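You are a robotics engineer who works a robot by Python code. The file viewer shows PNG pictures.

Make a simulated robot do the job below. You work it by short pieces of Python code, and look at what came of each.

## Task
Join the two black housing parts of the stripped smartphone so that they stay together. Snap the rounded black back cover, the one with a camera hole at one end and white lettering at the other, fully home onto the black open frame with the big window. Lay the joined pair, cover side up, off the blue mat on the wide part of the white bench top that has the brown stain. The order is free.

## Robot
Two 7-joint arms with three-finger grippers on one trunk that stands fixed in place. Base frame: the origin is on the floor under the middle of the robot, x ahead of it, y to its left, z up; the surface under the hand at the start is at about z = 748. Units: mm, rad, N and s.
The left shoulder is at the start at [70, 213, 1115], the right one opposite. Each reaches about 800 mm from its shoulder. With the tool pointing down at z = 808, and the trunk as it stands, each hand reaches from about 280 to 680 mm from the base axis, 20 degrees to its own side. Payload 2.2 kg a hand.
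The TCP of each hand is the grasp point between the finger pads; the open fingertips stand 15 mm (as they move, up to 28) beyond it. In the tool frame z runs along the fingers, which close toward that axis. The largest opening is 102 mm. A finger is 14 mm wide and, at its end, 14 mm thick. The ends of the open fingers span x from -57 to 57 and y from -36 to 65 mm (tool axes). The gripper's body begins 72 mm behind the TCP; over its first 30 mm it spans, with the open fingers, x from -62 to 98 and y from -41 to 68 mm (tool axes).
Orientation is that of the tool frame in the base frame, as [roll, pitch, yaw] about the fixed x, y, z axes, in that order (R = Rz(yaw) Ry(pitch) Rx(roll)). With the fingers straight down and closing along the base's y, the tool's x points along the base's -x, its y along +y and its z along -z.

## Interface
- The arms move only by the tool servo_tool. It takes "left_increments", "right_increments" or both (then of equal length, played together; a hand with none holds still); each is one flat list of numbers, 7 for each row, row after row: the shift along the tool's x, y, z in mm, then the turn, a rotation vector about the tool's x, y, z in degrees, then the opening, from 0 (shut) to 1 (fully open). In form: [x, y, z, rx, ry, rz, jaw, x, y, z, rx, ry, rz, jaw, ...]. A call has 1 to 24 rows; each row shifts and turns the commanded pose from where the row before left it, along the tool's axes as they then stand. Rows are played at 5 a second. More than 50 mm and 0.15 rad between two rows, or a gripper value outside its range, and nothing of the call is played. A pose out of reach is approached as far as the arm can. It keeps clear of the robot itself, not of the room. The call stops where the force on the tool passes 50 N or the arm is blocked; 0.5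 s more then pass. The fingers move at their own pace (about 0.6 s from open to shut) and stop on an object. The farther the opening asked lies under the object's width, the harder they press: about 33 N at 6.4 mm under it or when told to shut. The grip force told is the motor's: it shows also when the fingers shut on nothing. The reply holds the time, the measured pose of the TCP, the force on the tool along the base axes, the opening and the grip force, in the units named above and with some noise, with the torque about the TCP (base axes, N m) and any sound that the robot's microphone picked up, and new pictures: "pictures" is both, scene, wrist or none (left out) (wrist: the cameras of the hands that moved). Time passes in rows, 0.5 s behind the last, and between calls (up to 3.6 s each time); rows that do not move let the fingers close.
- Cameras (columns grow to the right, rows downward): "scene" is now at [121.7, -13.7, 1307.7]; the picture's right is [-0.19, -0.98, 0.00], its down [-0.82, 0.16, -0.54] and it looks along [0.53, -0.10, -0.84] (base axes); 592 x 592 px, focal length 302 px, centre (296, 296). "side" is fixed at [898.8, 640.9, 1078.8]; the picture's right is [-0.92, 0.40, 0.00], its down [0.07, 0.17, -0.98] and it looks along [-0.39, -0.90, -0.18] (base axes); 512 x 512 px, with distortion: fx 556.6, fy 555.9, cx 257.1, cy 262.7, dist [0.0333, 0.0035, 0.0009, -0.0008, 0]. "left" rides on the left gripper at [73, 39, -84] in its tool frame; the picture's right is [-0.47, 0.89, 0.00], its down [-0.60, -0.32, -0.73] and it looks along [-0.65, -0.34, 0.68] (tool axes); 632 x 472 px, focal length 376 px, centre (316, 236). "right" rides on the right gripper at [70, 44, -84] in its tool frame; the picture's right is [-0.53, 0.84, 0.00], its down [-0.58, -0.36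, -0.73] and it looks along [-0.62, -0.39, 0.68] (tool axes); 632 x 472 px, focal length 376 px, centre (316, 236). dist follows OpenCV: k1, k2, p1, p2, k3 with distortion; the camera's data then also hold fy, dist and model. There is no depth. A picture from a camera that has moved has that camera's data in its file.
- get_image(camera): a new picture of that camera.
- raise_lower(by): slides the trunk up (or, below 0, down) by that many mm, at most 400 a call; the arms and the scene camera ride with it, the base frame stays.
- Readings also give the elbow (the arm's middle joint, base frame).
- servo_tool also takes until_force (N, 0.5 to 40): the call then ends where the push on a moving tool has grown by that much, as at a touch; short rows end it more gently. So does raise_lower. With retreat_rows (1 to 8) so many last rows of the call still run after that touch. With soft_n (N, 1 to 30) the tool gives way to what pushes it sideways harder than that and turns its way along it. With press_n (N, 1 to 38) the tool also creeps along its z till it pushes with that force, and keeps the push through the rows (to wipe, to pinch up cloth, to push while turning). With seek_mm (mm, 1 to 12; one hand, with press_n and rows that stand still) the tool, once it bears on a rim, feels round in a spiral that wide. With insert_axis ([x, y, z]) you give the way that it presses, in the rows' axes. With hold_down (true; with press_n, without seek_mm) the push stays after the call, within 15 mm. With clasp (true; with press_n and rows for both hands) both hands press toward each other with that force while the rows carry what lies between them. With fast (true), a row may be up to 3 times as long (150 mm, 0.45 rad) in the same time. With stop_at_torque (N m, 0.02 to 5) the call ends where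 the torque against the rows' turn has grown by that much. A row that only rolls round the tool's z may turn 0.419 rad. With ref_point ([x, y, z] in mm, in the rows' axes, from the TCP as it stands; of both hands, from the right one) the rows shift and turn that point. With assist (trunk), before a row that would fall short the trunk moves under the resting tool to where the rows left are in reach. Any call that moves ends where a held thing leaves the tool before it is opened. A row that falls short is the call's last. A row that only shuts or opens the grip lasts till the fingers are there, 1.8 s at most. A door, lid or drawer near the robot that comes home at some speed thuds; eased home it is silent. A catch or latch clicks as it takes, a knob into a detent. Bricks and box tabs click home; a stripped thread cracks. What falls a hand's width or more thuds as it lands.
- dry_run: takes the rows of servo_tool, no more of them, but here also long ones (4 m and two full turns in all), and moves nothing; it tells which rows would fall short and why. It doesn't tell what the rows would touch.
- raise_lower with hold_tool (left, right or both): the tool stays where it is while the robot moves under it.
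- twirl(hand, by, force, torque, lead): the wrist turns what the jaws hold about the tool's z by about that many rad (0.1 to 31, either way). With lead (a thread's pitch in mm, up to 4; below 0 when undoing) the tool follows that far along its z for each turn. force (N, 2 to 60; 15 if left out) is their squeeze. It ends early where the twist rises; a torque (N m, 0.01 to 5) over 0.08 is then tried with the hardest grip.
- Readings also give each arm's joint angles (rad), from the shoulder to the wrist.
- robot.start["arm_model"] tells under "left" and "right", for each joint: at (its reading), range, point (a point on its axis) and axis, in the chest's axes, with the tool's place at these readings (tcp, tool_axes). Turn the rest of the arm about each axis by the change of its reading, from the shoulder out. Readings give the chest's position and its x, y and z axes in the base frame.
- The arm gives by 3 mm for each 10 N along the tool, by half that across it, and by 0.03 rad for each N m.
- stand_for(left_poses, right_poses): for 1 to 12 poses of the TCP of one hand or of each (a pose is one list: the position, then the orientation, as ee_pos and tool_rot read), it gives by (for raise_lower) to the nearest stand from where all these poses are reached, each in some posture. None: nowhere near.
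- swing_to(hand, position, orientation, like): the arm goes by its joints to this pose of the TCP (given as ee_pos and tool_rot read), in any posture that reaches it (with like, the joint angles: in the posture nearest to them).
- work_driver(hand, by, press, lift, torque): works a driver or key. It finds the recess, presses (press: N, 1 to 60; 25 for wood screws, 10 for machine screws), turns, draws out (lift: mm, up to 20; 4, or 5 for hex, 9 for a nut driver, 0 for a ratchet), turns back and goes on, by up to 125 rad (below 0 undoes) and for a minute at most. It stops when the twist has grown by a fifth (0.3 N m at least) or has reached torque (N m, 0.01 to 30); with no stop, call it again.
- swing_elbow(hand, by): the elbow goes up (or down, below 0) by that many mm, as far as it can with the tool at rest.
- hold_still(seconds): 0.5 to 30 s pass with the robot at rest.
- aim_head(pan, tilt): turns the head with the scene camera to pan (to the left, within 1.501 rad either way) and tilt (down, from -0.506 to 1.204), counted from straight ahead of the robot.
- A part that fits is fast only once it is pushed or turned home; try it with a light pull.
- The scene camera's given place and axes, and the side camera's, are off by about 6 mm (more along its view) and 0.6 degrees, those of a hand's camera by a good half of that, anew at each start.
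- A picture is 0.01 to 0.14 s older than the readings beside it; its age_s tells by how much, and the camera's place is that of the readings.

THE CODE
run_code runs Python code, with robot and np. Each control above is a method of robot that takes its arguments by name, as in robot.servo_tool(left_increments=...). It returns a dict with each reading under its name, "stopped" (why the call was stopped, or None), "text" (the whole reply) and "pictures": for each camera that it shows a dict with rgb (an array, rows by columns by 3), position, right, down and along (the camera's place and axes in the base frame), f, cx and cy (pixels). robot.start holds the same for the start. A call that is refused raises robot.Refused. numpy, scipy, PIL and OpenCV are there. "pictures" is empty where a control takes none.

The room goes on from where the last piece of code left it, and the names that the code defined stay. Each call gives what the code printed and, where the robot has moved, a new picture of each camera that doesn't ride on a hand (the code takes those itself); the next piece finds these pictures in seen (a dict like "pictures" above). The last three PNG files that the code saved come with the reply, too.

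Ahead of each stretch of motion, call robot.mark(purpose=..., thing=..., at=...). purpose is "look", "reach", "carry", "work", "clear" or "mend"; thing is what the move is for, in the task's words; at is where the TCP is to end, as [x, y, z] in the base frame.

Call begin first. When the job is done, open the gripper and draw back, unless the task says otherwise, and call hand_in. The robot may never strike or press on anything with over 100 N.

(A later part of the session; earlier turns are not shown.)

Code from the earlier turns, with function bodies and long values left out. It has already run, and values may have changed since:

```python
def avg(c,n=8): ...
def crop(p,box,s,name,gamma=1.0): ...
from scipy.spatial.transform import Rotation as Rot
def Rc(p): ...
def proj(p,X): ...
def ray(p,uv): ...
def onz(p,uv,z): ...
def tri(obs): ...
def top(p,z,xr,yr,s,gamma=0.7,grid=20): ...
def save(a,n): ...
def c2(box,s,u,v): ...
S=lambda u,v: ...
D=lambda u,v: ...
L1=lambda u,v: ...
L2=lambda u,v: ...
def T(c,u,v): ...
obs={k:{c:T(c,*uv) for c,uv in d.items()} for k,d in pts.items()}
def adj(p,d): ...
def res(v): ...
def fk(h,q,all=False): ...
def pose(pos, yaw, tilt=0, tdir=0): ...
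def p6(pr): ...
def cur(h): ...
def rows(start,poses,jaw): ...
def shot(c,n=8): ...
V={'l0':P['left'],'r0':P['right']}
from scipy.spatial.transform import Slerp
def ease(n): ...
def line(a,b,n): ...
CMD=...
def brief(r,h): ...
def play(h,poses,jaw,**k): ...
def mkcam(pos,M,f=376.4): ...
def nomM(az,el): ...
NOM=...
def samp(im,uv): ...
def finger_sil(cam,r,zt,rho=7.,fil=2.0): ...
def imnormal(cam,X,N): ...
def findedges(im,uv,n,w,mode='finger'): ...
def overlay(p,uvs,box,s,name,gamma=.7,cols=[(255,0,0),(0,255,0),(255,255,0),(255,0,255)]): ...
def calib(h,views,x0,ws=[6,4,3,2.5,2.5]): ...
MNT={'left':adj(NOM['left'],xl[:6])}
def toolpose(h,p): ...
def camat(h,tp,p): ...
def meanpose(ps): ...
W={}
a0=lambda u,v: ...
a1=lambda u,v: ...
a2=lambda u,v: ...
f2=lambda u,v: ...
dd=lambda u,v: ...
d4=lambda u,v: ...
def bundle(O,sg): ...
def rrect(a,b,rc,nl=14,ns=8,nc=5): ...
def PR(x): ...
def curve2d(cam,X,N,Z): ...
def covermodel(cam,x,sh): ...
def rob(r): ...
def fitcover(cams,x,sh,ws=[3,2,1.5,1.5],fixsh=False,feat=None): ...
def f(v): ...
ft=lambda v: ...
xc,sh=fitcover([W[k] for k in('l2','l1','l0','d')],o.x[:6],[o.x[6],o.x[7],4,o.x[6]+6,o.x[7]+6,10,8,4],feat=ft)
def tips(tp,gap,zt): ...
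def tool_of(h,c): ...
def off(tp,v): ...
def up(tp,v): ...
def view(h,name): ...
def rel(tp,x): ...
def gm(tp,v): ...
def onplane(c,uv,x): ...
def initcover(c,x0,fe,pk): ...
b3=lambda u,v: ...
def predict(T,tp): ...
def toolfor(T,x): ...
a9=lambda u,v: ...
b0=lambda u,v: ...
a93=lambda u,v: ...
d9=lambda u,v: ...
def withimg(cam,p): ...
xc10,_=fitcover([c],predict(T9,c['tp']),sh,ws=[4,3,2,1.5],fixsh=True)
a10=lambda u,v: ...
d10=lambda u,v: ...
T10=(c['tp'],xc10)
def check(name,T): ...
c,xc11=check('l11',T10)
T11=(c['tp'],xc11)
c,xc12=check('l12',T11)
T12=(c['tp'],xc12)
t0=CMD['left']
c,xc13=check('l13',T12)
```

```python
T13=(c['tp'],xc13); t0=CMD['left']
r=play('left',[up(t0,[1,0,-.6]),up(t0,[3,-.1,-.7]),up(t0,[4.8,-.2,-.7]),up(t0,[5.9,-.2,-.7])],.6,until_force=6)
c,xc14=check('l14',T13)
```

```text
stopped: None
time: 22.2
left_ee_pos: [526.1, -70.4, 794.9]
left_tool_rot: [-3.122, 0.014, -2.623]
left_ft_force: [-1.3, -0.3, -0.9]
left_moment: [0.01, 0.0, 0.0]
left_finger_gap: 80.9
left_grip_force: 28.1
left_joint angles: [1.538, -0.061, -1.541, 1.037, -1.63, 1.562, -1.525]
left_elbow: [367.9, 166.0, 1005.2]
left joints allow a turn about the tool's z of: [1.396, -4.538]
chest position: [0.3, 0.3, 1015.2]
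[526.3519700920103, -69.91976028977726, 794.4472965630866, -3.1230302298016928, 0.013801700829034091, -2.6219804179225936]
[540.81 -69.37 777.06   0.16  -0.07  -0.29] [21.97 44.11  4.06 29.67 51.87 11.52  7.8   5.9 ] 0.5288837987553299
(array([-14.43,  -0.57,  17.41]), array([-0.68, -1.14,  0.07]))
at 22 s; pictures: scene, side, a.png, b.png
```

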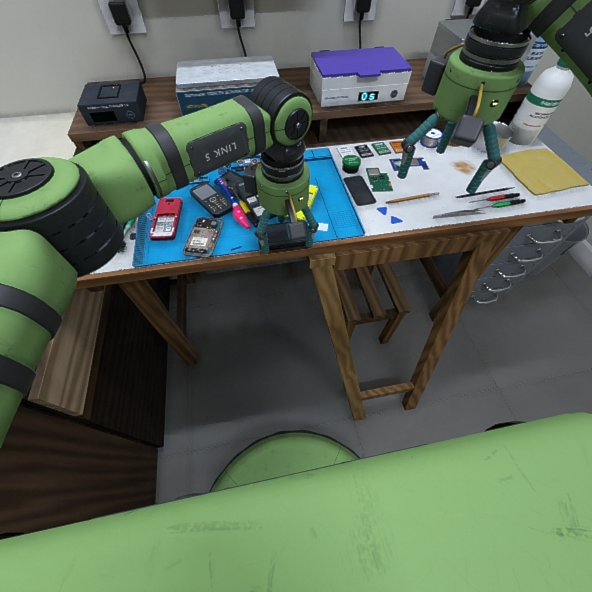

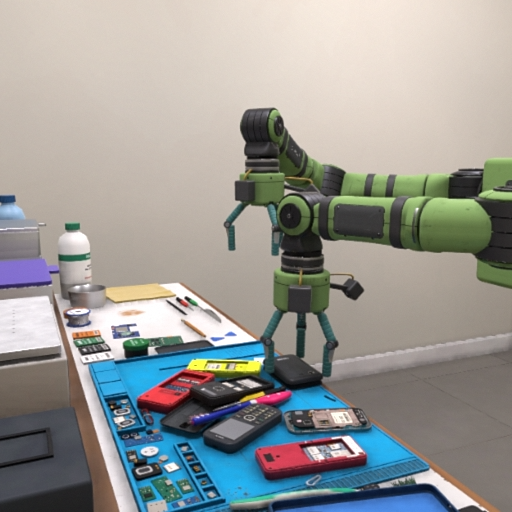

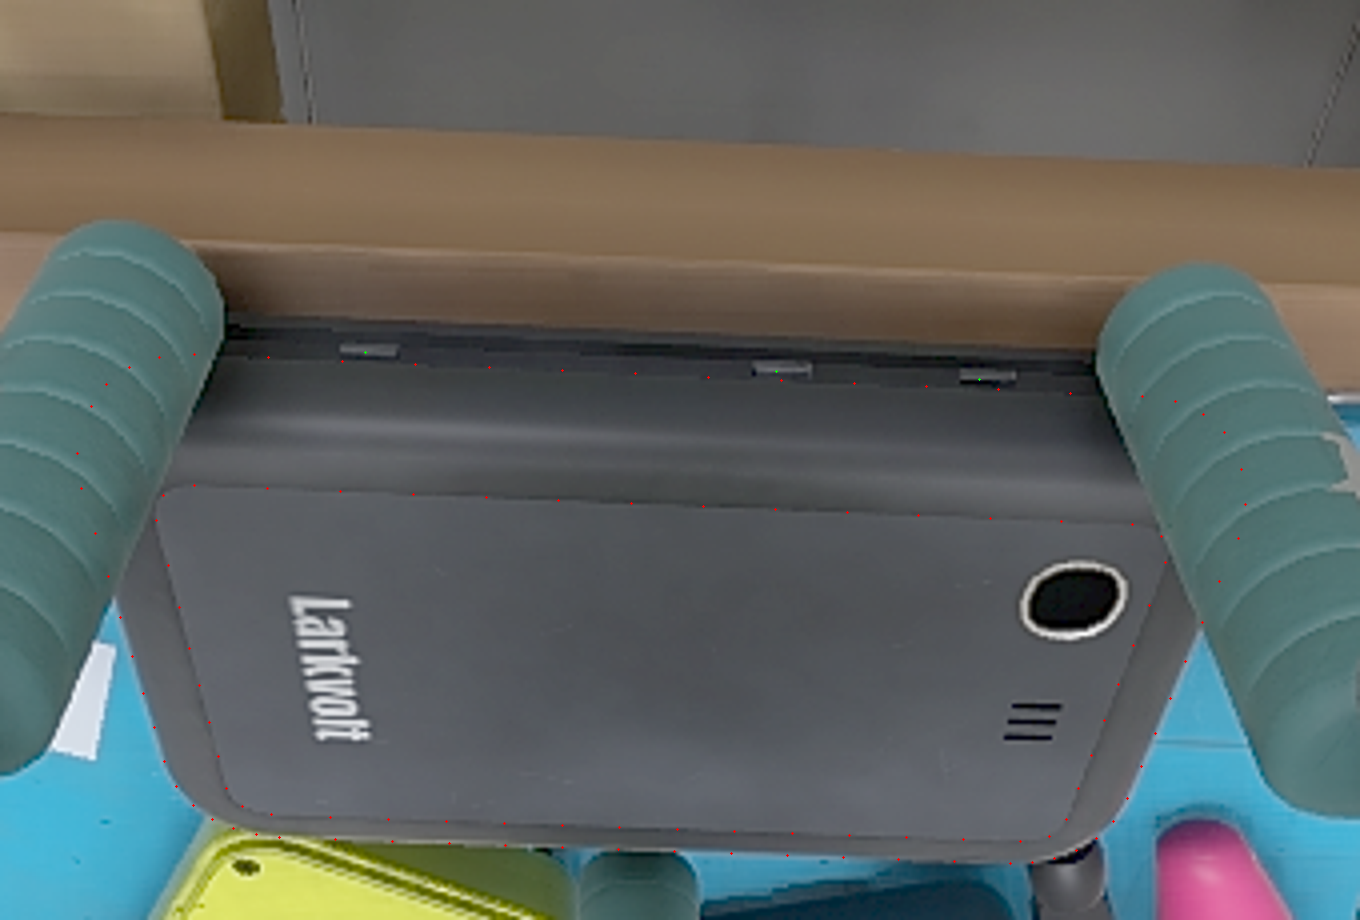

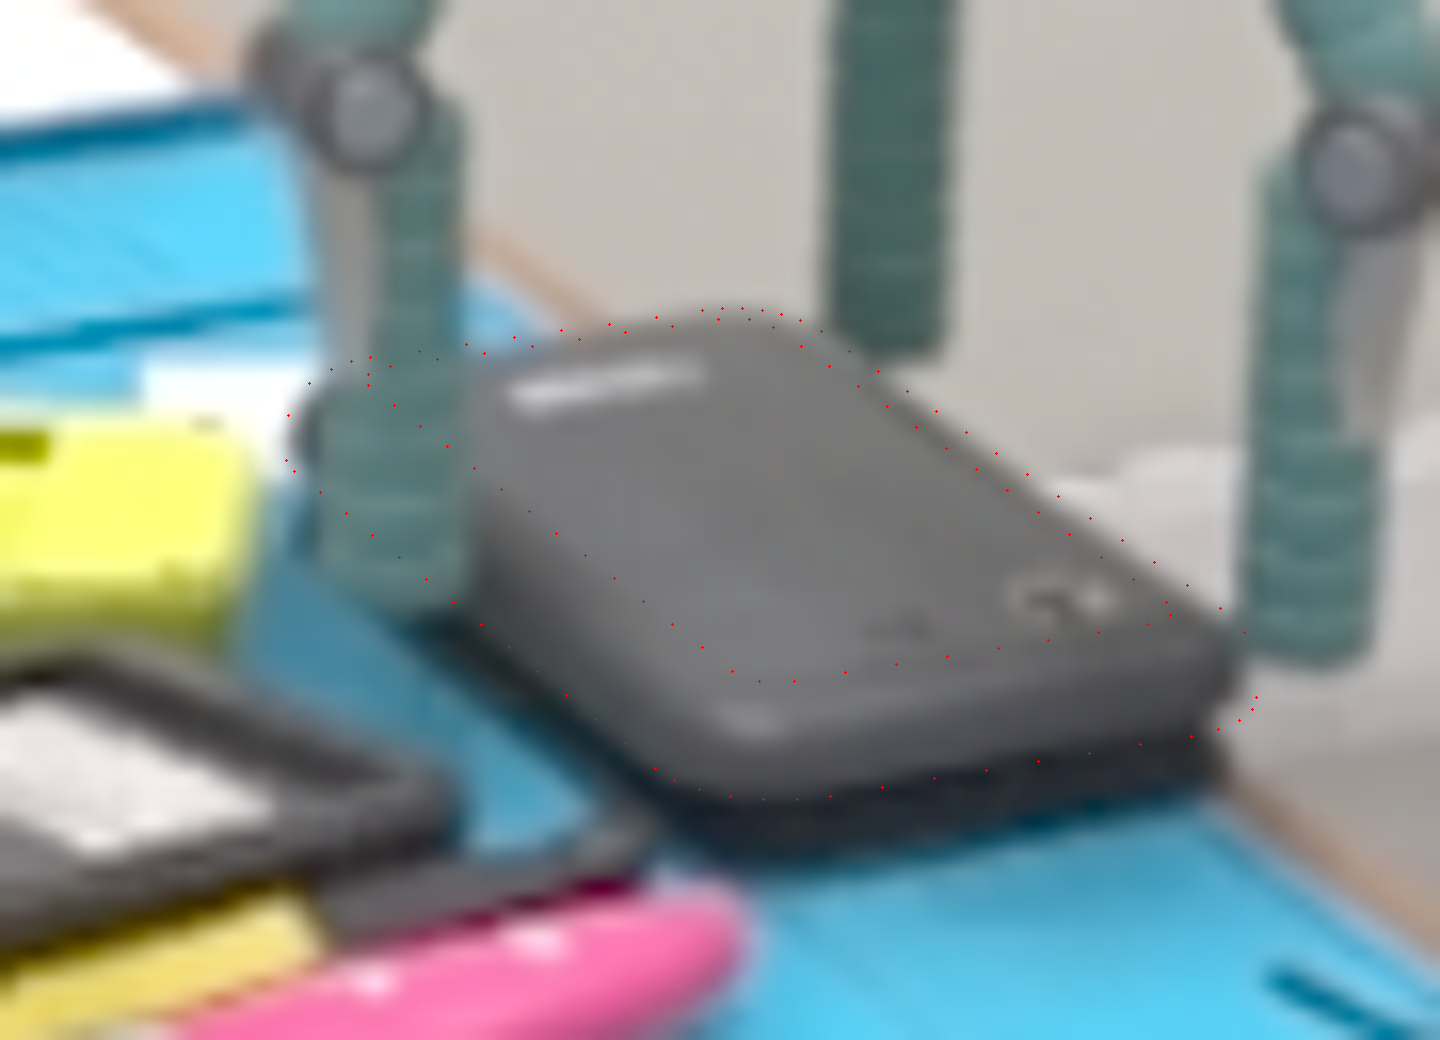

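```python
robot.mark(purpose='work',thing='snap the black back cover onto the black open frame',at=[526,-70.5,787])
T14=(c['tp'],xc14); t0=CMD['left']
r=play('left',[up(t0,[-.1,-.3,-z]) for z in [1.5,3,4.5,6,7.5,9]],.6,until_force=8)
c,xc15=check('l15',T14)
```

```text
stopped: None
time: 23.8
left_ee_pos: [526.8, -69.9, 786.7]
left_tool_rot: [-3.12, 0.016, -2.623]
left_ft_force: [-2.2, 1.3, 4.8]
left_moment: [0.04, 0.08, 0.02]
left_finger_gap: 80.9
left_grip_force: 27.9
left_joint angles: [1.525, -0.065, -1.548, 1.03, -1.637, 1.55, -1.527]
left_elbow: [367.7, 164.5, 1001.6]
left joints allow a turn about the tool's z of: [1.396, -4.538]
chest position: [-0.4, 0.7, 1015.3]
heard: snap
[527.4498934154149, -70.24681544655681, 786.9955477554315, -3.1204215788456597, 0.015253042196123223, -2.6217258890793405]
[541.83 -69.63 769.67  -0.13  -0.05  -0.37] [21.97 44.11  4.06 29.67 51.87 11.52  7.8   5.9 ] 0.5211732577048713
(array([-14.36,  -0.74,  17.33]), array([-0.49, -1.32,  0.15]))
at 24 s; pictures: scene, side, a.png, b.png
```

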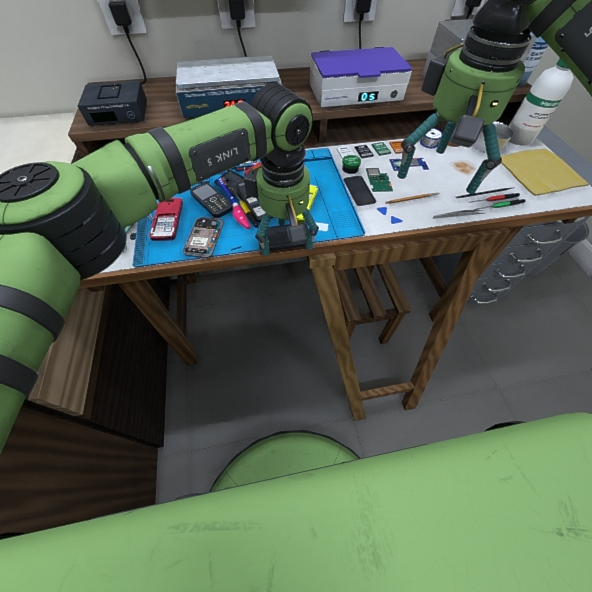

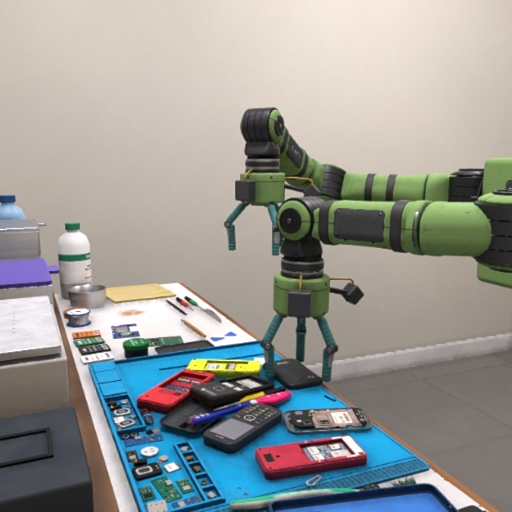

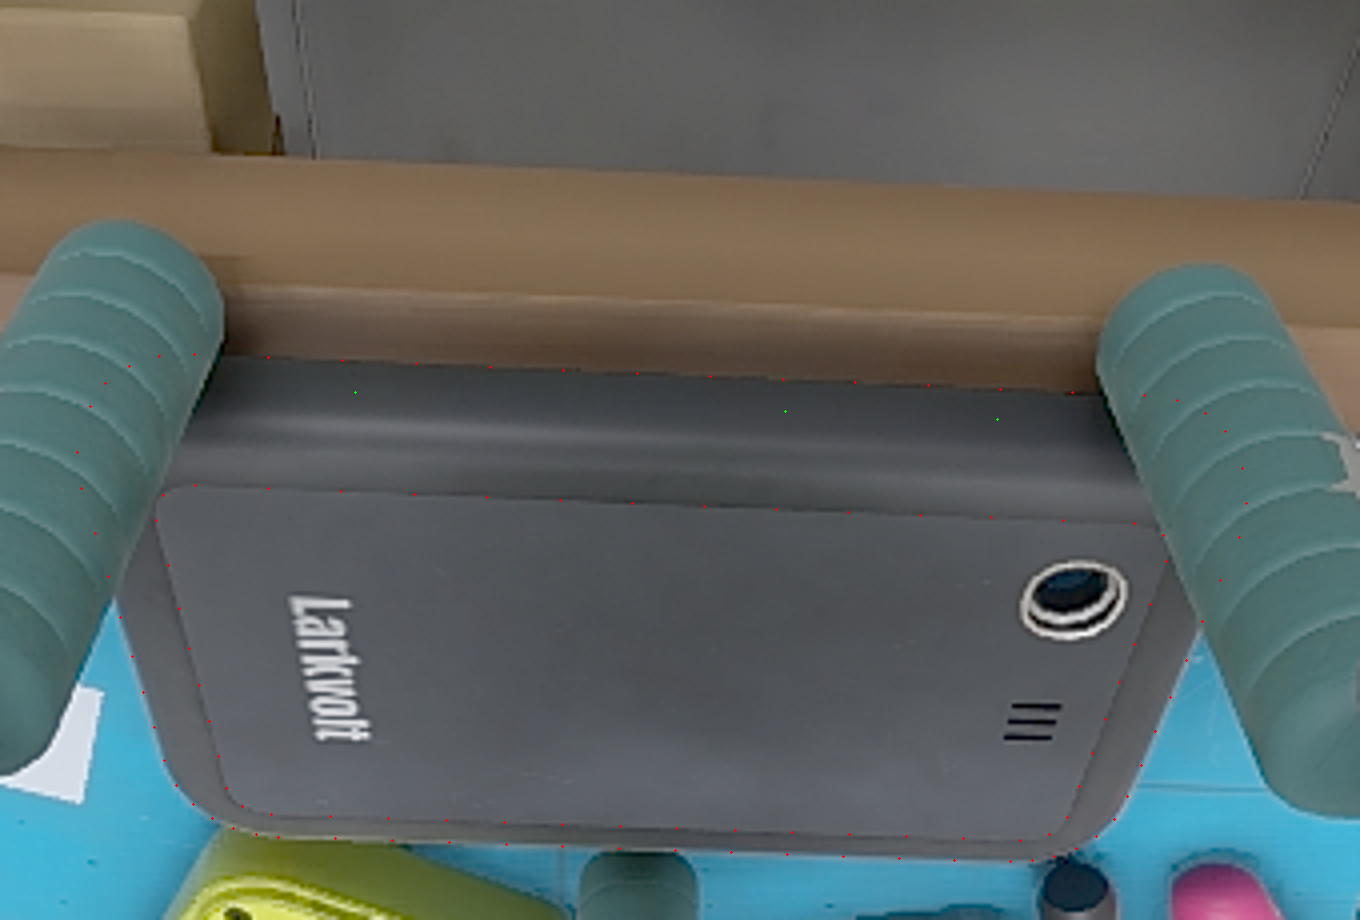

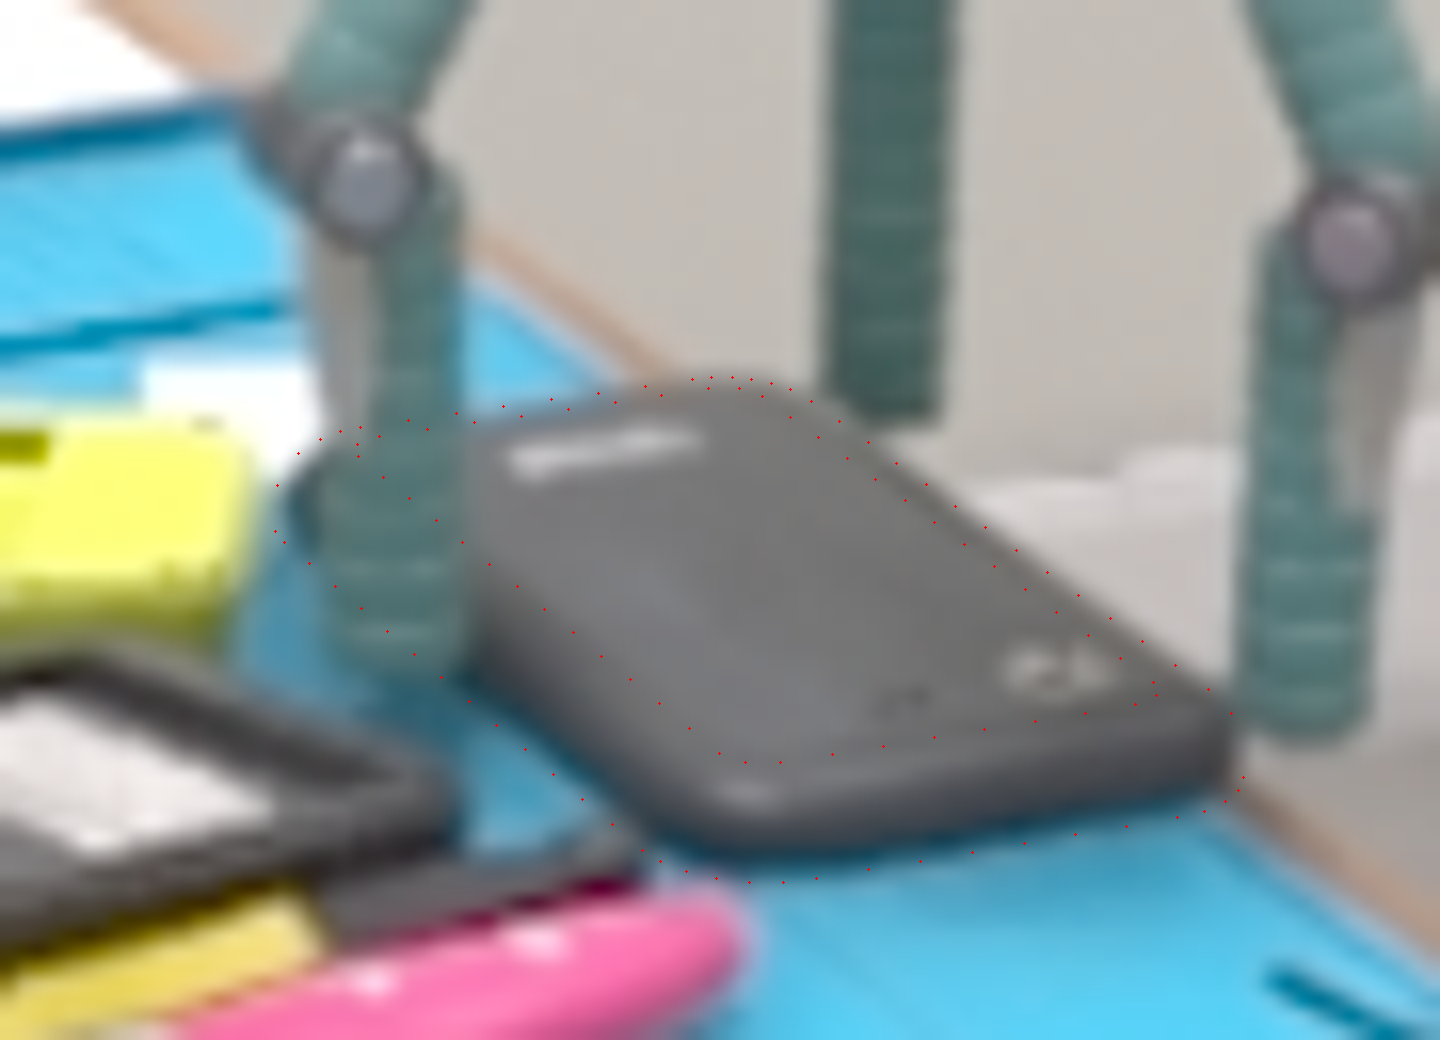

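```python
T15=(c['tp'],xc15); t0=CMD['left']
def rotabout(tp,rv,pt):
    M=Rot.from_rotvec(np.radians(rv)).as_matrix(); pt=np.array(pt,float); return pt+M@(tp[0]-pt),M@tp[1]
ps=[up(rotabout(t0,[0,.7*s,0],xc15[:3]),[-.5*s,-.3*s,-5*s]) for s in [.25,.5,.75,1,1,1]]
r=play('left',ps,.6,until_force=22)
c,xc16=check('l16',T15)
```

```text
stopped: None
time: 25.3
left_ee_pos: [527.0, -69.9, 786.6]
left_tool_rot: [-3.122, 0.009, -2.622]
left_ft_force: [0.1, 1.1, 12.2]
left_mean force: [0.23, 1.08, 12.83]
left_moment: [-0.03, 0.1, -0.02]
left_finger_gap: 80.9
left_grip_force: 27.9
left_joint angles: [1.524, -0.068, -1.546, 1.014, -1.634, 1.552, -1.539]
left_elbow: [369.5, 163.0, 998.4]
left joints allow a turn about the tool's z of: [1.396, -4.538]
chest position: [-0.6, 0.3, 1015.2]
[527.0088889627768, -69.54064034990672, 786.8978213289174, -3.122767131653381, 0.008471396242365481, -2.621302143992126]
[541.22 -68.94 769.57  -0.07   0.45  -0.33] [21.97 44.11  4.06 29.67 51.87 11.52  7.8   5.9 ] 0.5594851316932519
(array([-14.34,  -0.7 ,  17.22]), array([-0.62, -1.41,  0.14]))
at 25 s; pictures: scene, side, a.png, b.png
```

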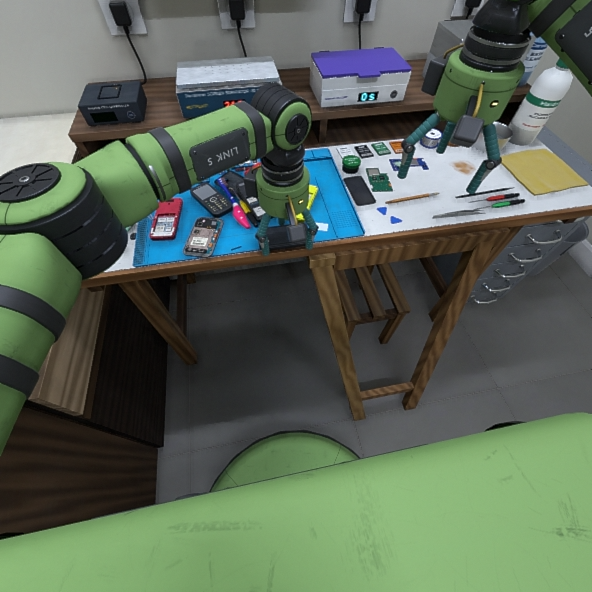

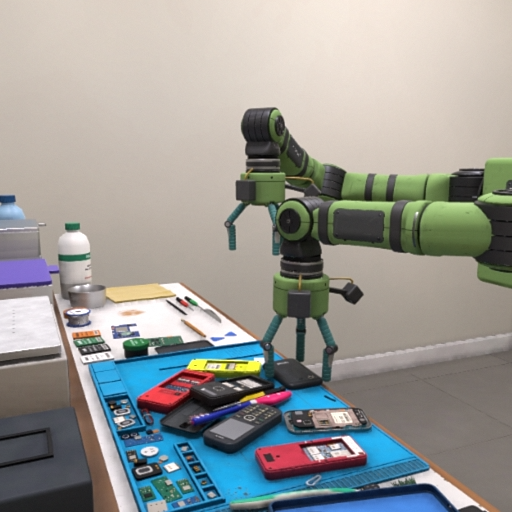

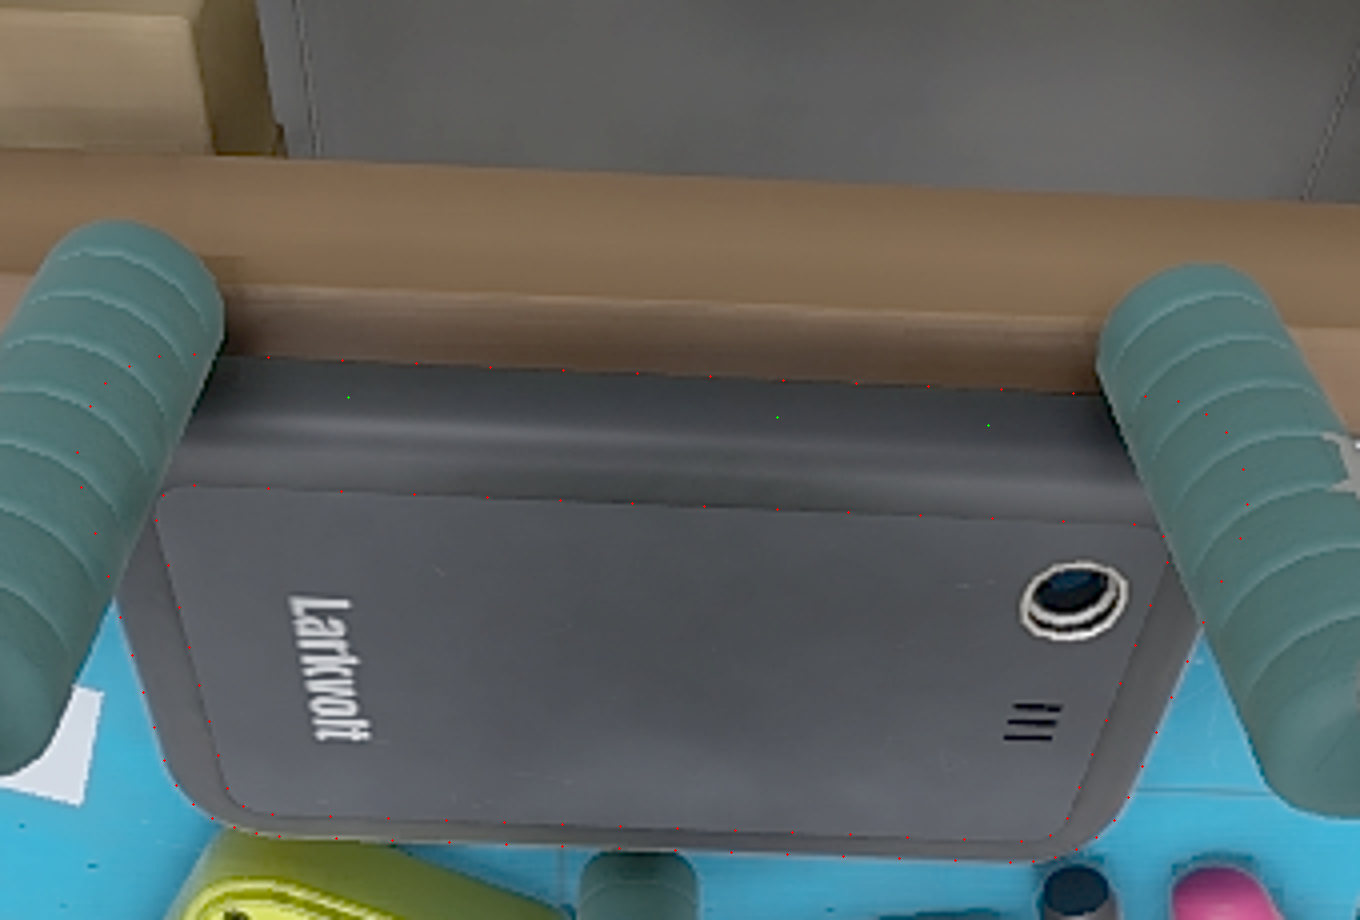

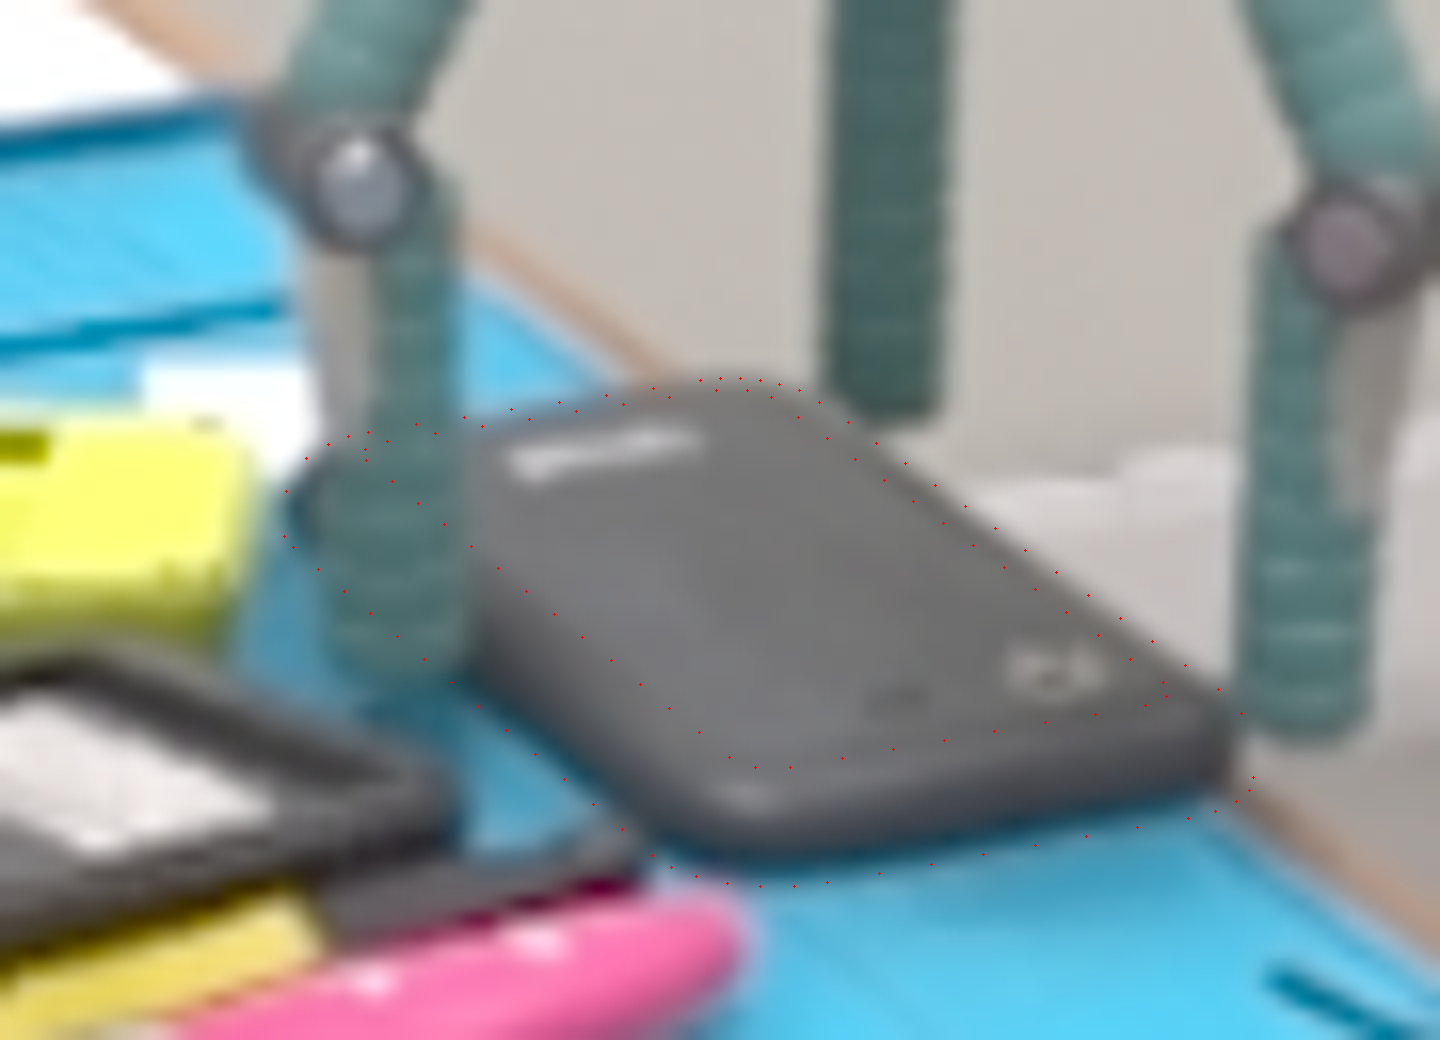

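```python
T16=(c['tp'],xc16); t1=CMD['left']
ps=[up(rotabout(t1,[0,1.5*s,0],xc16[:3]),[0,0,-4.5*s]) for s in [.33,.66,1,1,1]]
r=play('left',ps,.6,until_force=18)
c,xc17=check('l17',T16)
A=[overlay(W[k],[],(395,180,440,220),10,None,.6) for k in('l15','l16','l17')]; save(np.hstack(A),'c.png')
```

```text
stopped: None
time: 26.5
left_ee_pos: [527.2, -69.9, 786.4]
left_tool_rot: [-3.126, 0.0, -2.621]
left_ft_force: [-0.6, 5.2, 20.1]
left_mean force: [-0.7, 3.97, 20.01]
left_moment: [-0.03, -0.28, -0.02]
left_finger_gap: 80.9
left_grip_force: 28.6
left_joint angles: [1.52, -0.077, -1.543, 0.99, -1.627, 1.555, -1.555]
left_elbow: [368.9, 161.8, 1001.0]
left joints allow a turn about the tool's z of: [1.396, -4.538]
chest position: [-2.0, 0.7, 1014.4]
[527.3564394075495, -70.08192395657792, 786.5902060601779, -3.1258089782562997, -0.0010037588324949276, -2.6215239608380707]
[541.43 -69.55 769.16  -0.07   1.09  -0.36] [21.97 44.11  4.06 29.67 51.87 11.52  7.8   5.9 ] 0.5485267401622911
(array([-14.4 ,  -0.64,  17.16]), array([-0.74, -1.49,  0.16]))
at 27 s; pictures: scene, side, a.png, b.png, c.png
```

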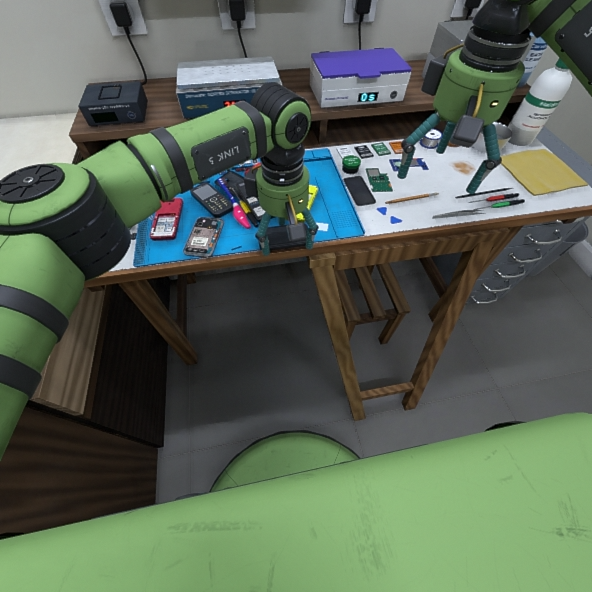

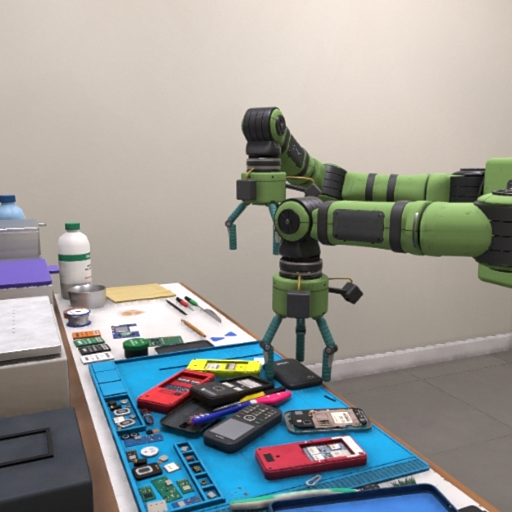

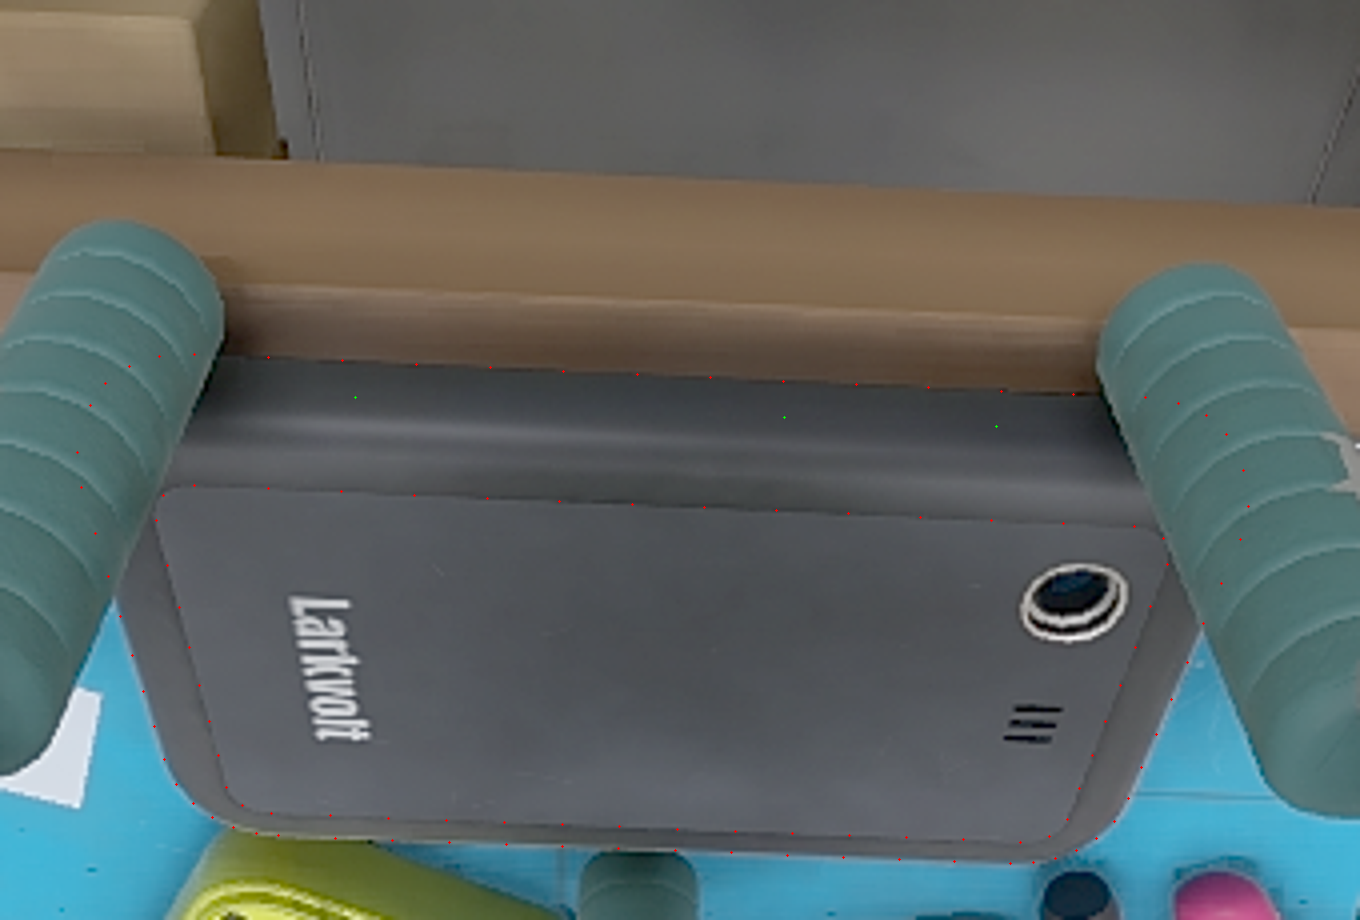

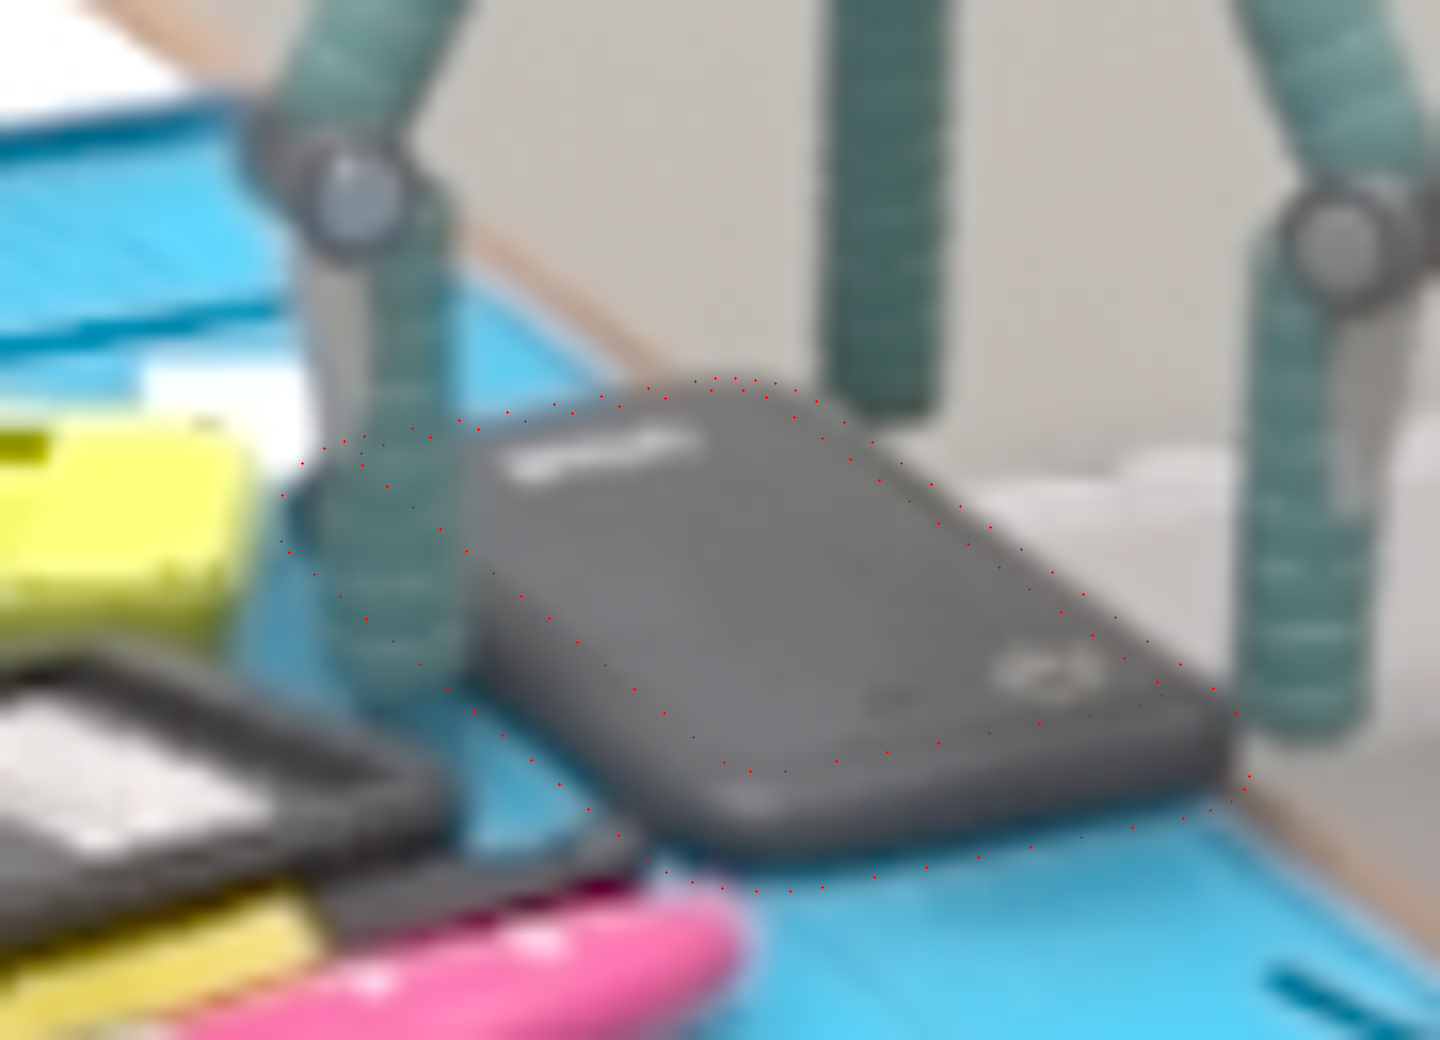

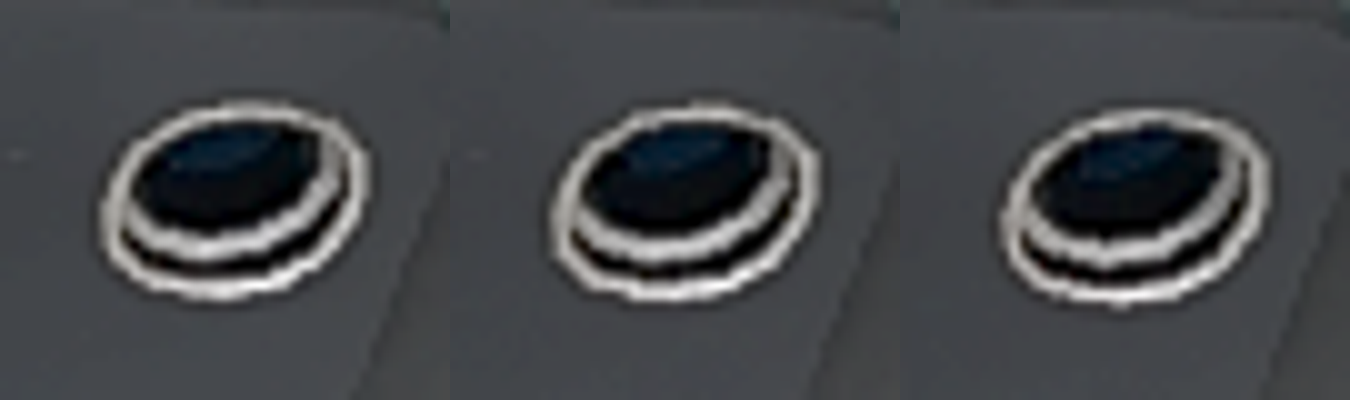

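```python
xr_=calib('right',[(V['r0'],99.6,15.2,.5),(V['r1'],99.6,15.2,.5)],np.zeros(6),ws=[10,7,5,3,2.5,2.5])
MNT['right']=adj(NOM['right'],xr_[:6])
overlay(V['r1'],[proj(MNT['right'],finger_sil(MNT['right'],99.6/2+7+xr_[-1],xr_[8],xr_[6])[0])],(30,60,600,420),2,'c.png');
robot.mark(purpose='clear',thing='joined pair',at=[480,170,900])
t2=up(rotabout(t0,[0,1.1,0],xc16[:3]),[-.2,0,0.8])
ps=line(CMD['left'],t2,2)+[t2,t2,t2]+[up(t2,[0,0,z]) for z in(4,14)]
LH=(np.array([480.,170,900]),t2[1])
def bez(a,ctrl,b,n,e=None):
    sl=Slerp([0,1],Rot.from_matrix([a[1],b[1]])); pts=[a[0]]+[np.array(x,float) for x in ctrl]+[b[0]]; out=[]
    for s in (ease(n) if e is None else e):
        q=pts
        while len(q)>1: q=[q[i]*(1-s)+q[i+1]*s for i in range(len(q)-1)]
        out.append((q[0],sl(s).as_matrix()))
    return out
e=np.sin(np.arange(1,10)/9*np.pi/2)**1.25
ps+=bez(ps[-1],[t2[0]+[0,0,95]],LH,9,e)
print(np.linalg.norm(np.diff([p[0] for p in ps],axis=0),axis=1))
jw=[.6,.6]+[.9]*(len(ps)-2)
print(robot.dry_run(left_increments=rows(CMD['left'],ps,jw))['text'])
r=play('left',ps,jw)
V['d18']=shot('side'); d=withimg(W['d'],V['d18'])
overlay(d,[covermodel(d,xc17,sh)[0]],(245,335,335,400),14,'a.png',.55);
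W['r1']=camat('right',toolpose('right',V['r1']),V['r1']); W['r0']=camat('right',toolpose('right',V['r0']),V['r0'])
save(top(W['r1'],758,(560,760),(-560,-270),5,gamma=1),'b.png')
for k in['pick1','pick2','brush','spud','shield']: print(k,tri([(W['r0'],obs[k]['right']),(W['d'],obs[k]['side'])]))
```

```text
[-2.97  0.95  2.79  0.17  0.48  0.15  6.86 15.1  15.13  0.72] 0.4511656830877328 [0.62 0.47 0.89 0.13 0.12 0.07 0.07 0.36 0.36 0.49]
[ 4.99  0.    0.    0.    4.   10.   17.65 24.86 32.67 40.92 46.15 45.83 39.   26.2   9.23]
every row is in reach
stopped: None
time: 30.3
left_ee_pos: [481.4, 168.6, 899.4]
left_tool_rot: [-3.13, 0.002, -2.622]
left_ft_force: [-0.3, 0.3, 0.2]
left_moment: [-0.04, 0.01, 0.02]
left_finger_gap: 90.1
left_grip_force: 0.1
left_joint angles: [1.672, 0.705, -1.386, 1.714, -1.457, 1.794, -1.593]
left_elbow: [318.3, 385.5, 1044.8]
left joints allow a turn about the tool's z of: [1.396, -4.538]
chest position: [0.3, 0.6, 1013.7]
pick1 (array([ 583.12, -293.86,  757.26]), [array([0.  , 0.18]), array([0.08, 0.04])])
pick2 (array([ 550.32, -310.12,  756.78]), [array([0.02, 0.48]), array([0.2 , 0.08])])
brush (array([ 601.87, -307.34,  759.3 ]), [array([-0.01, -0.34]), array([-0.15, -0.08])])
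spud (array([ 592.12, -469.71,  758.38]), [array([0.03, 0.24]), array([0.11, 0.07])])
shield (array([ 735.78, -425.77,  757.29]), [array([-0.  , -0.07]), array([-0.03, -0.03])])
at 30 s; pictures: scene, side, c.png, a.png, b.png
```

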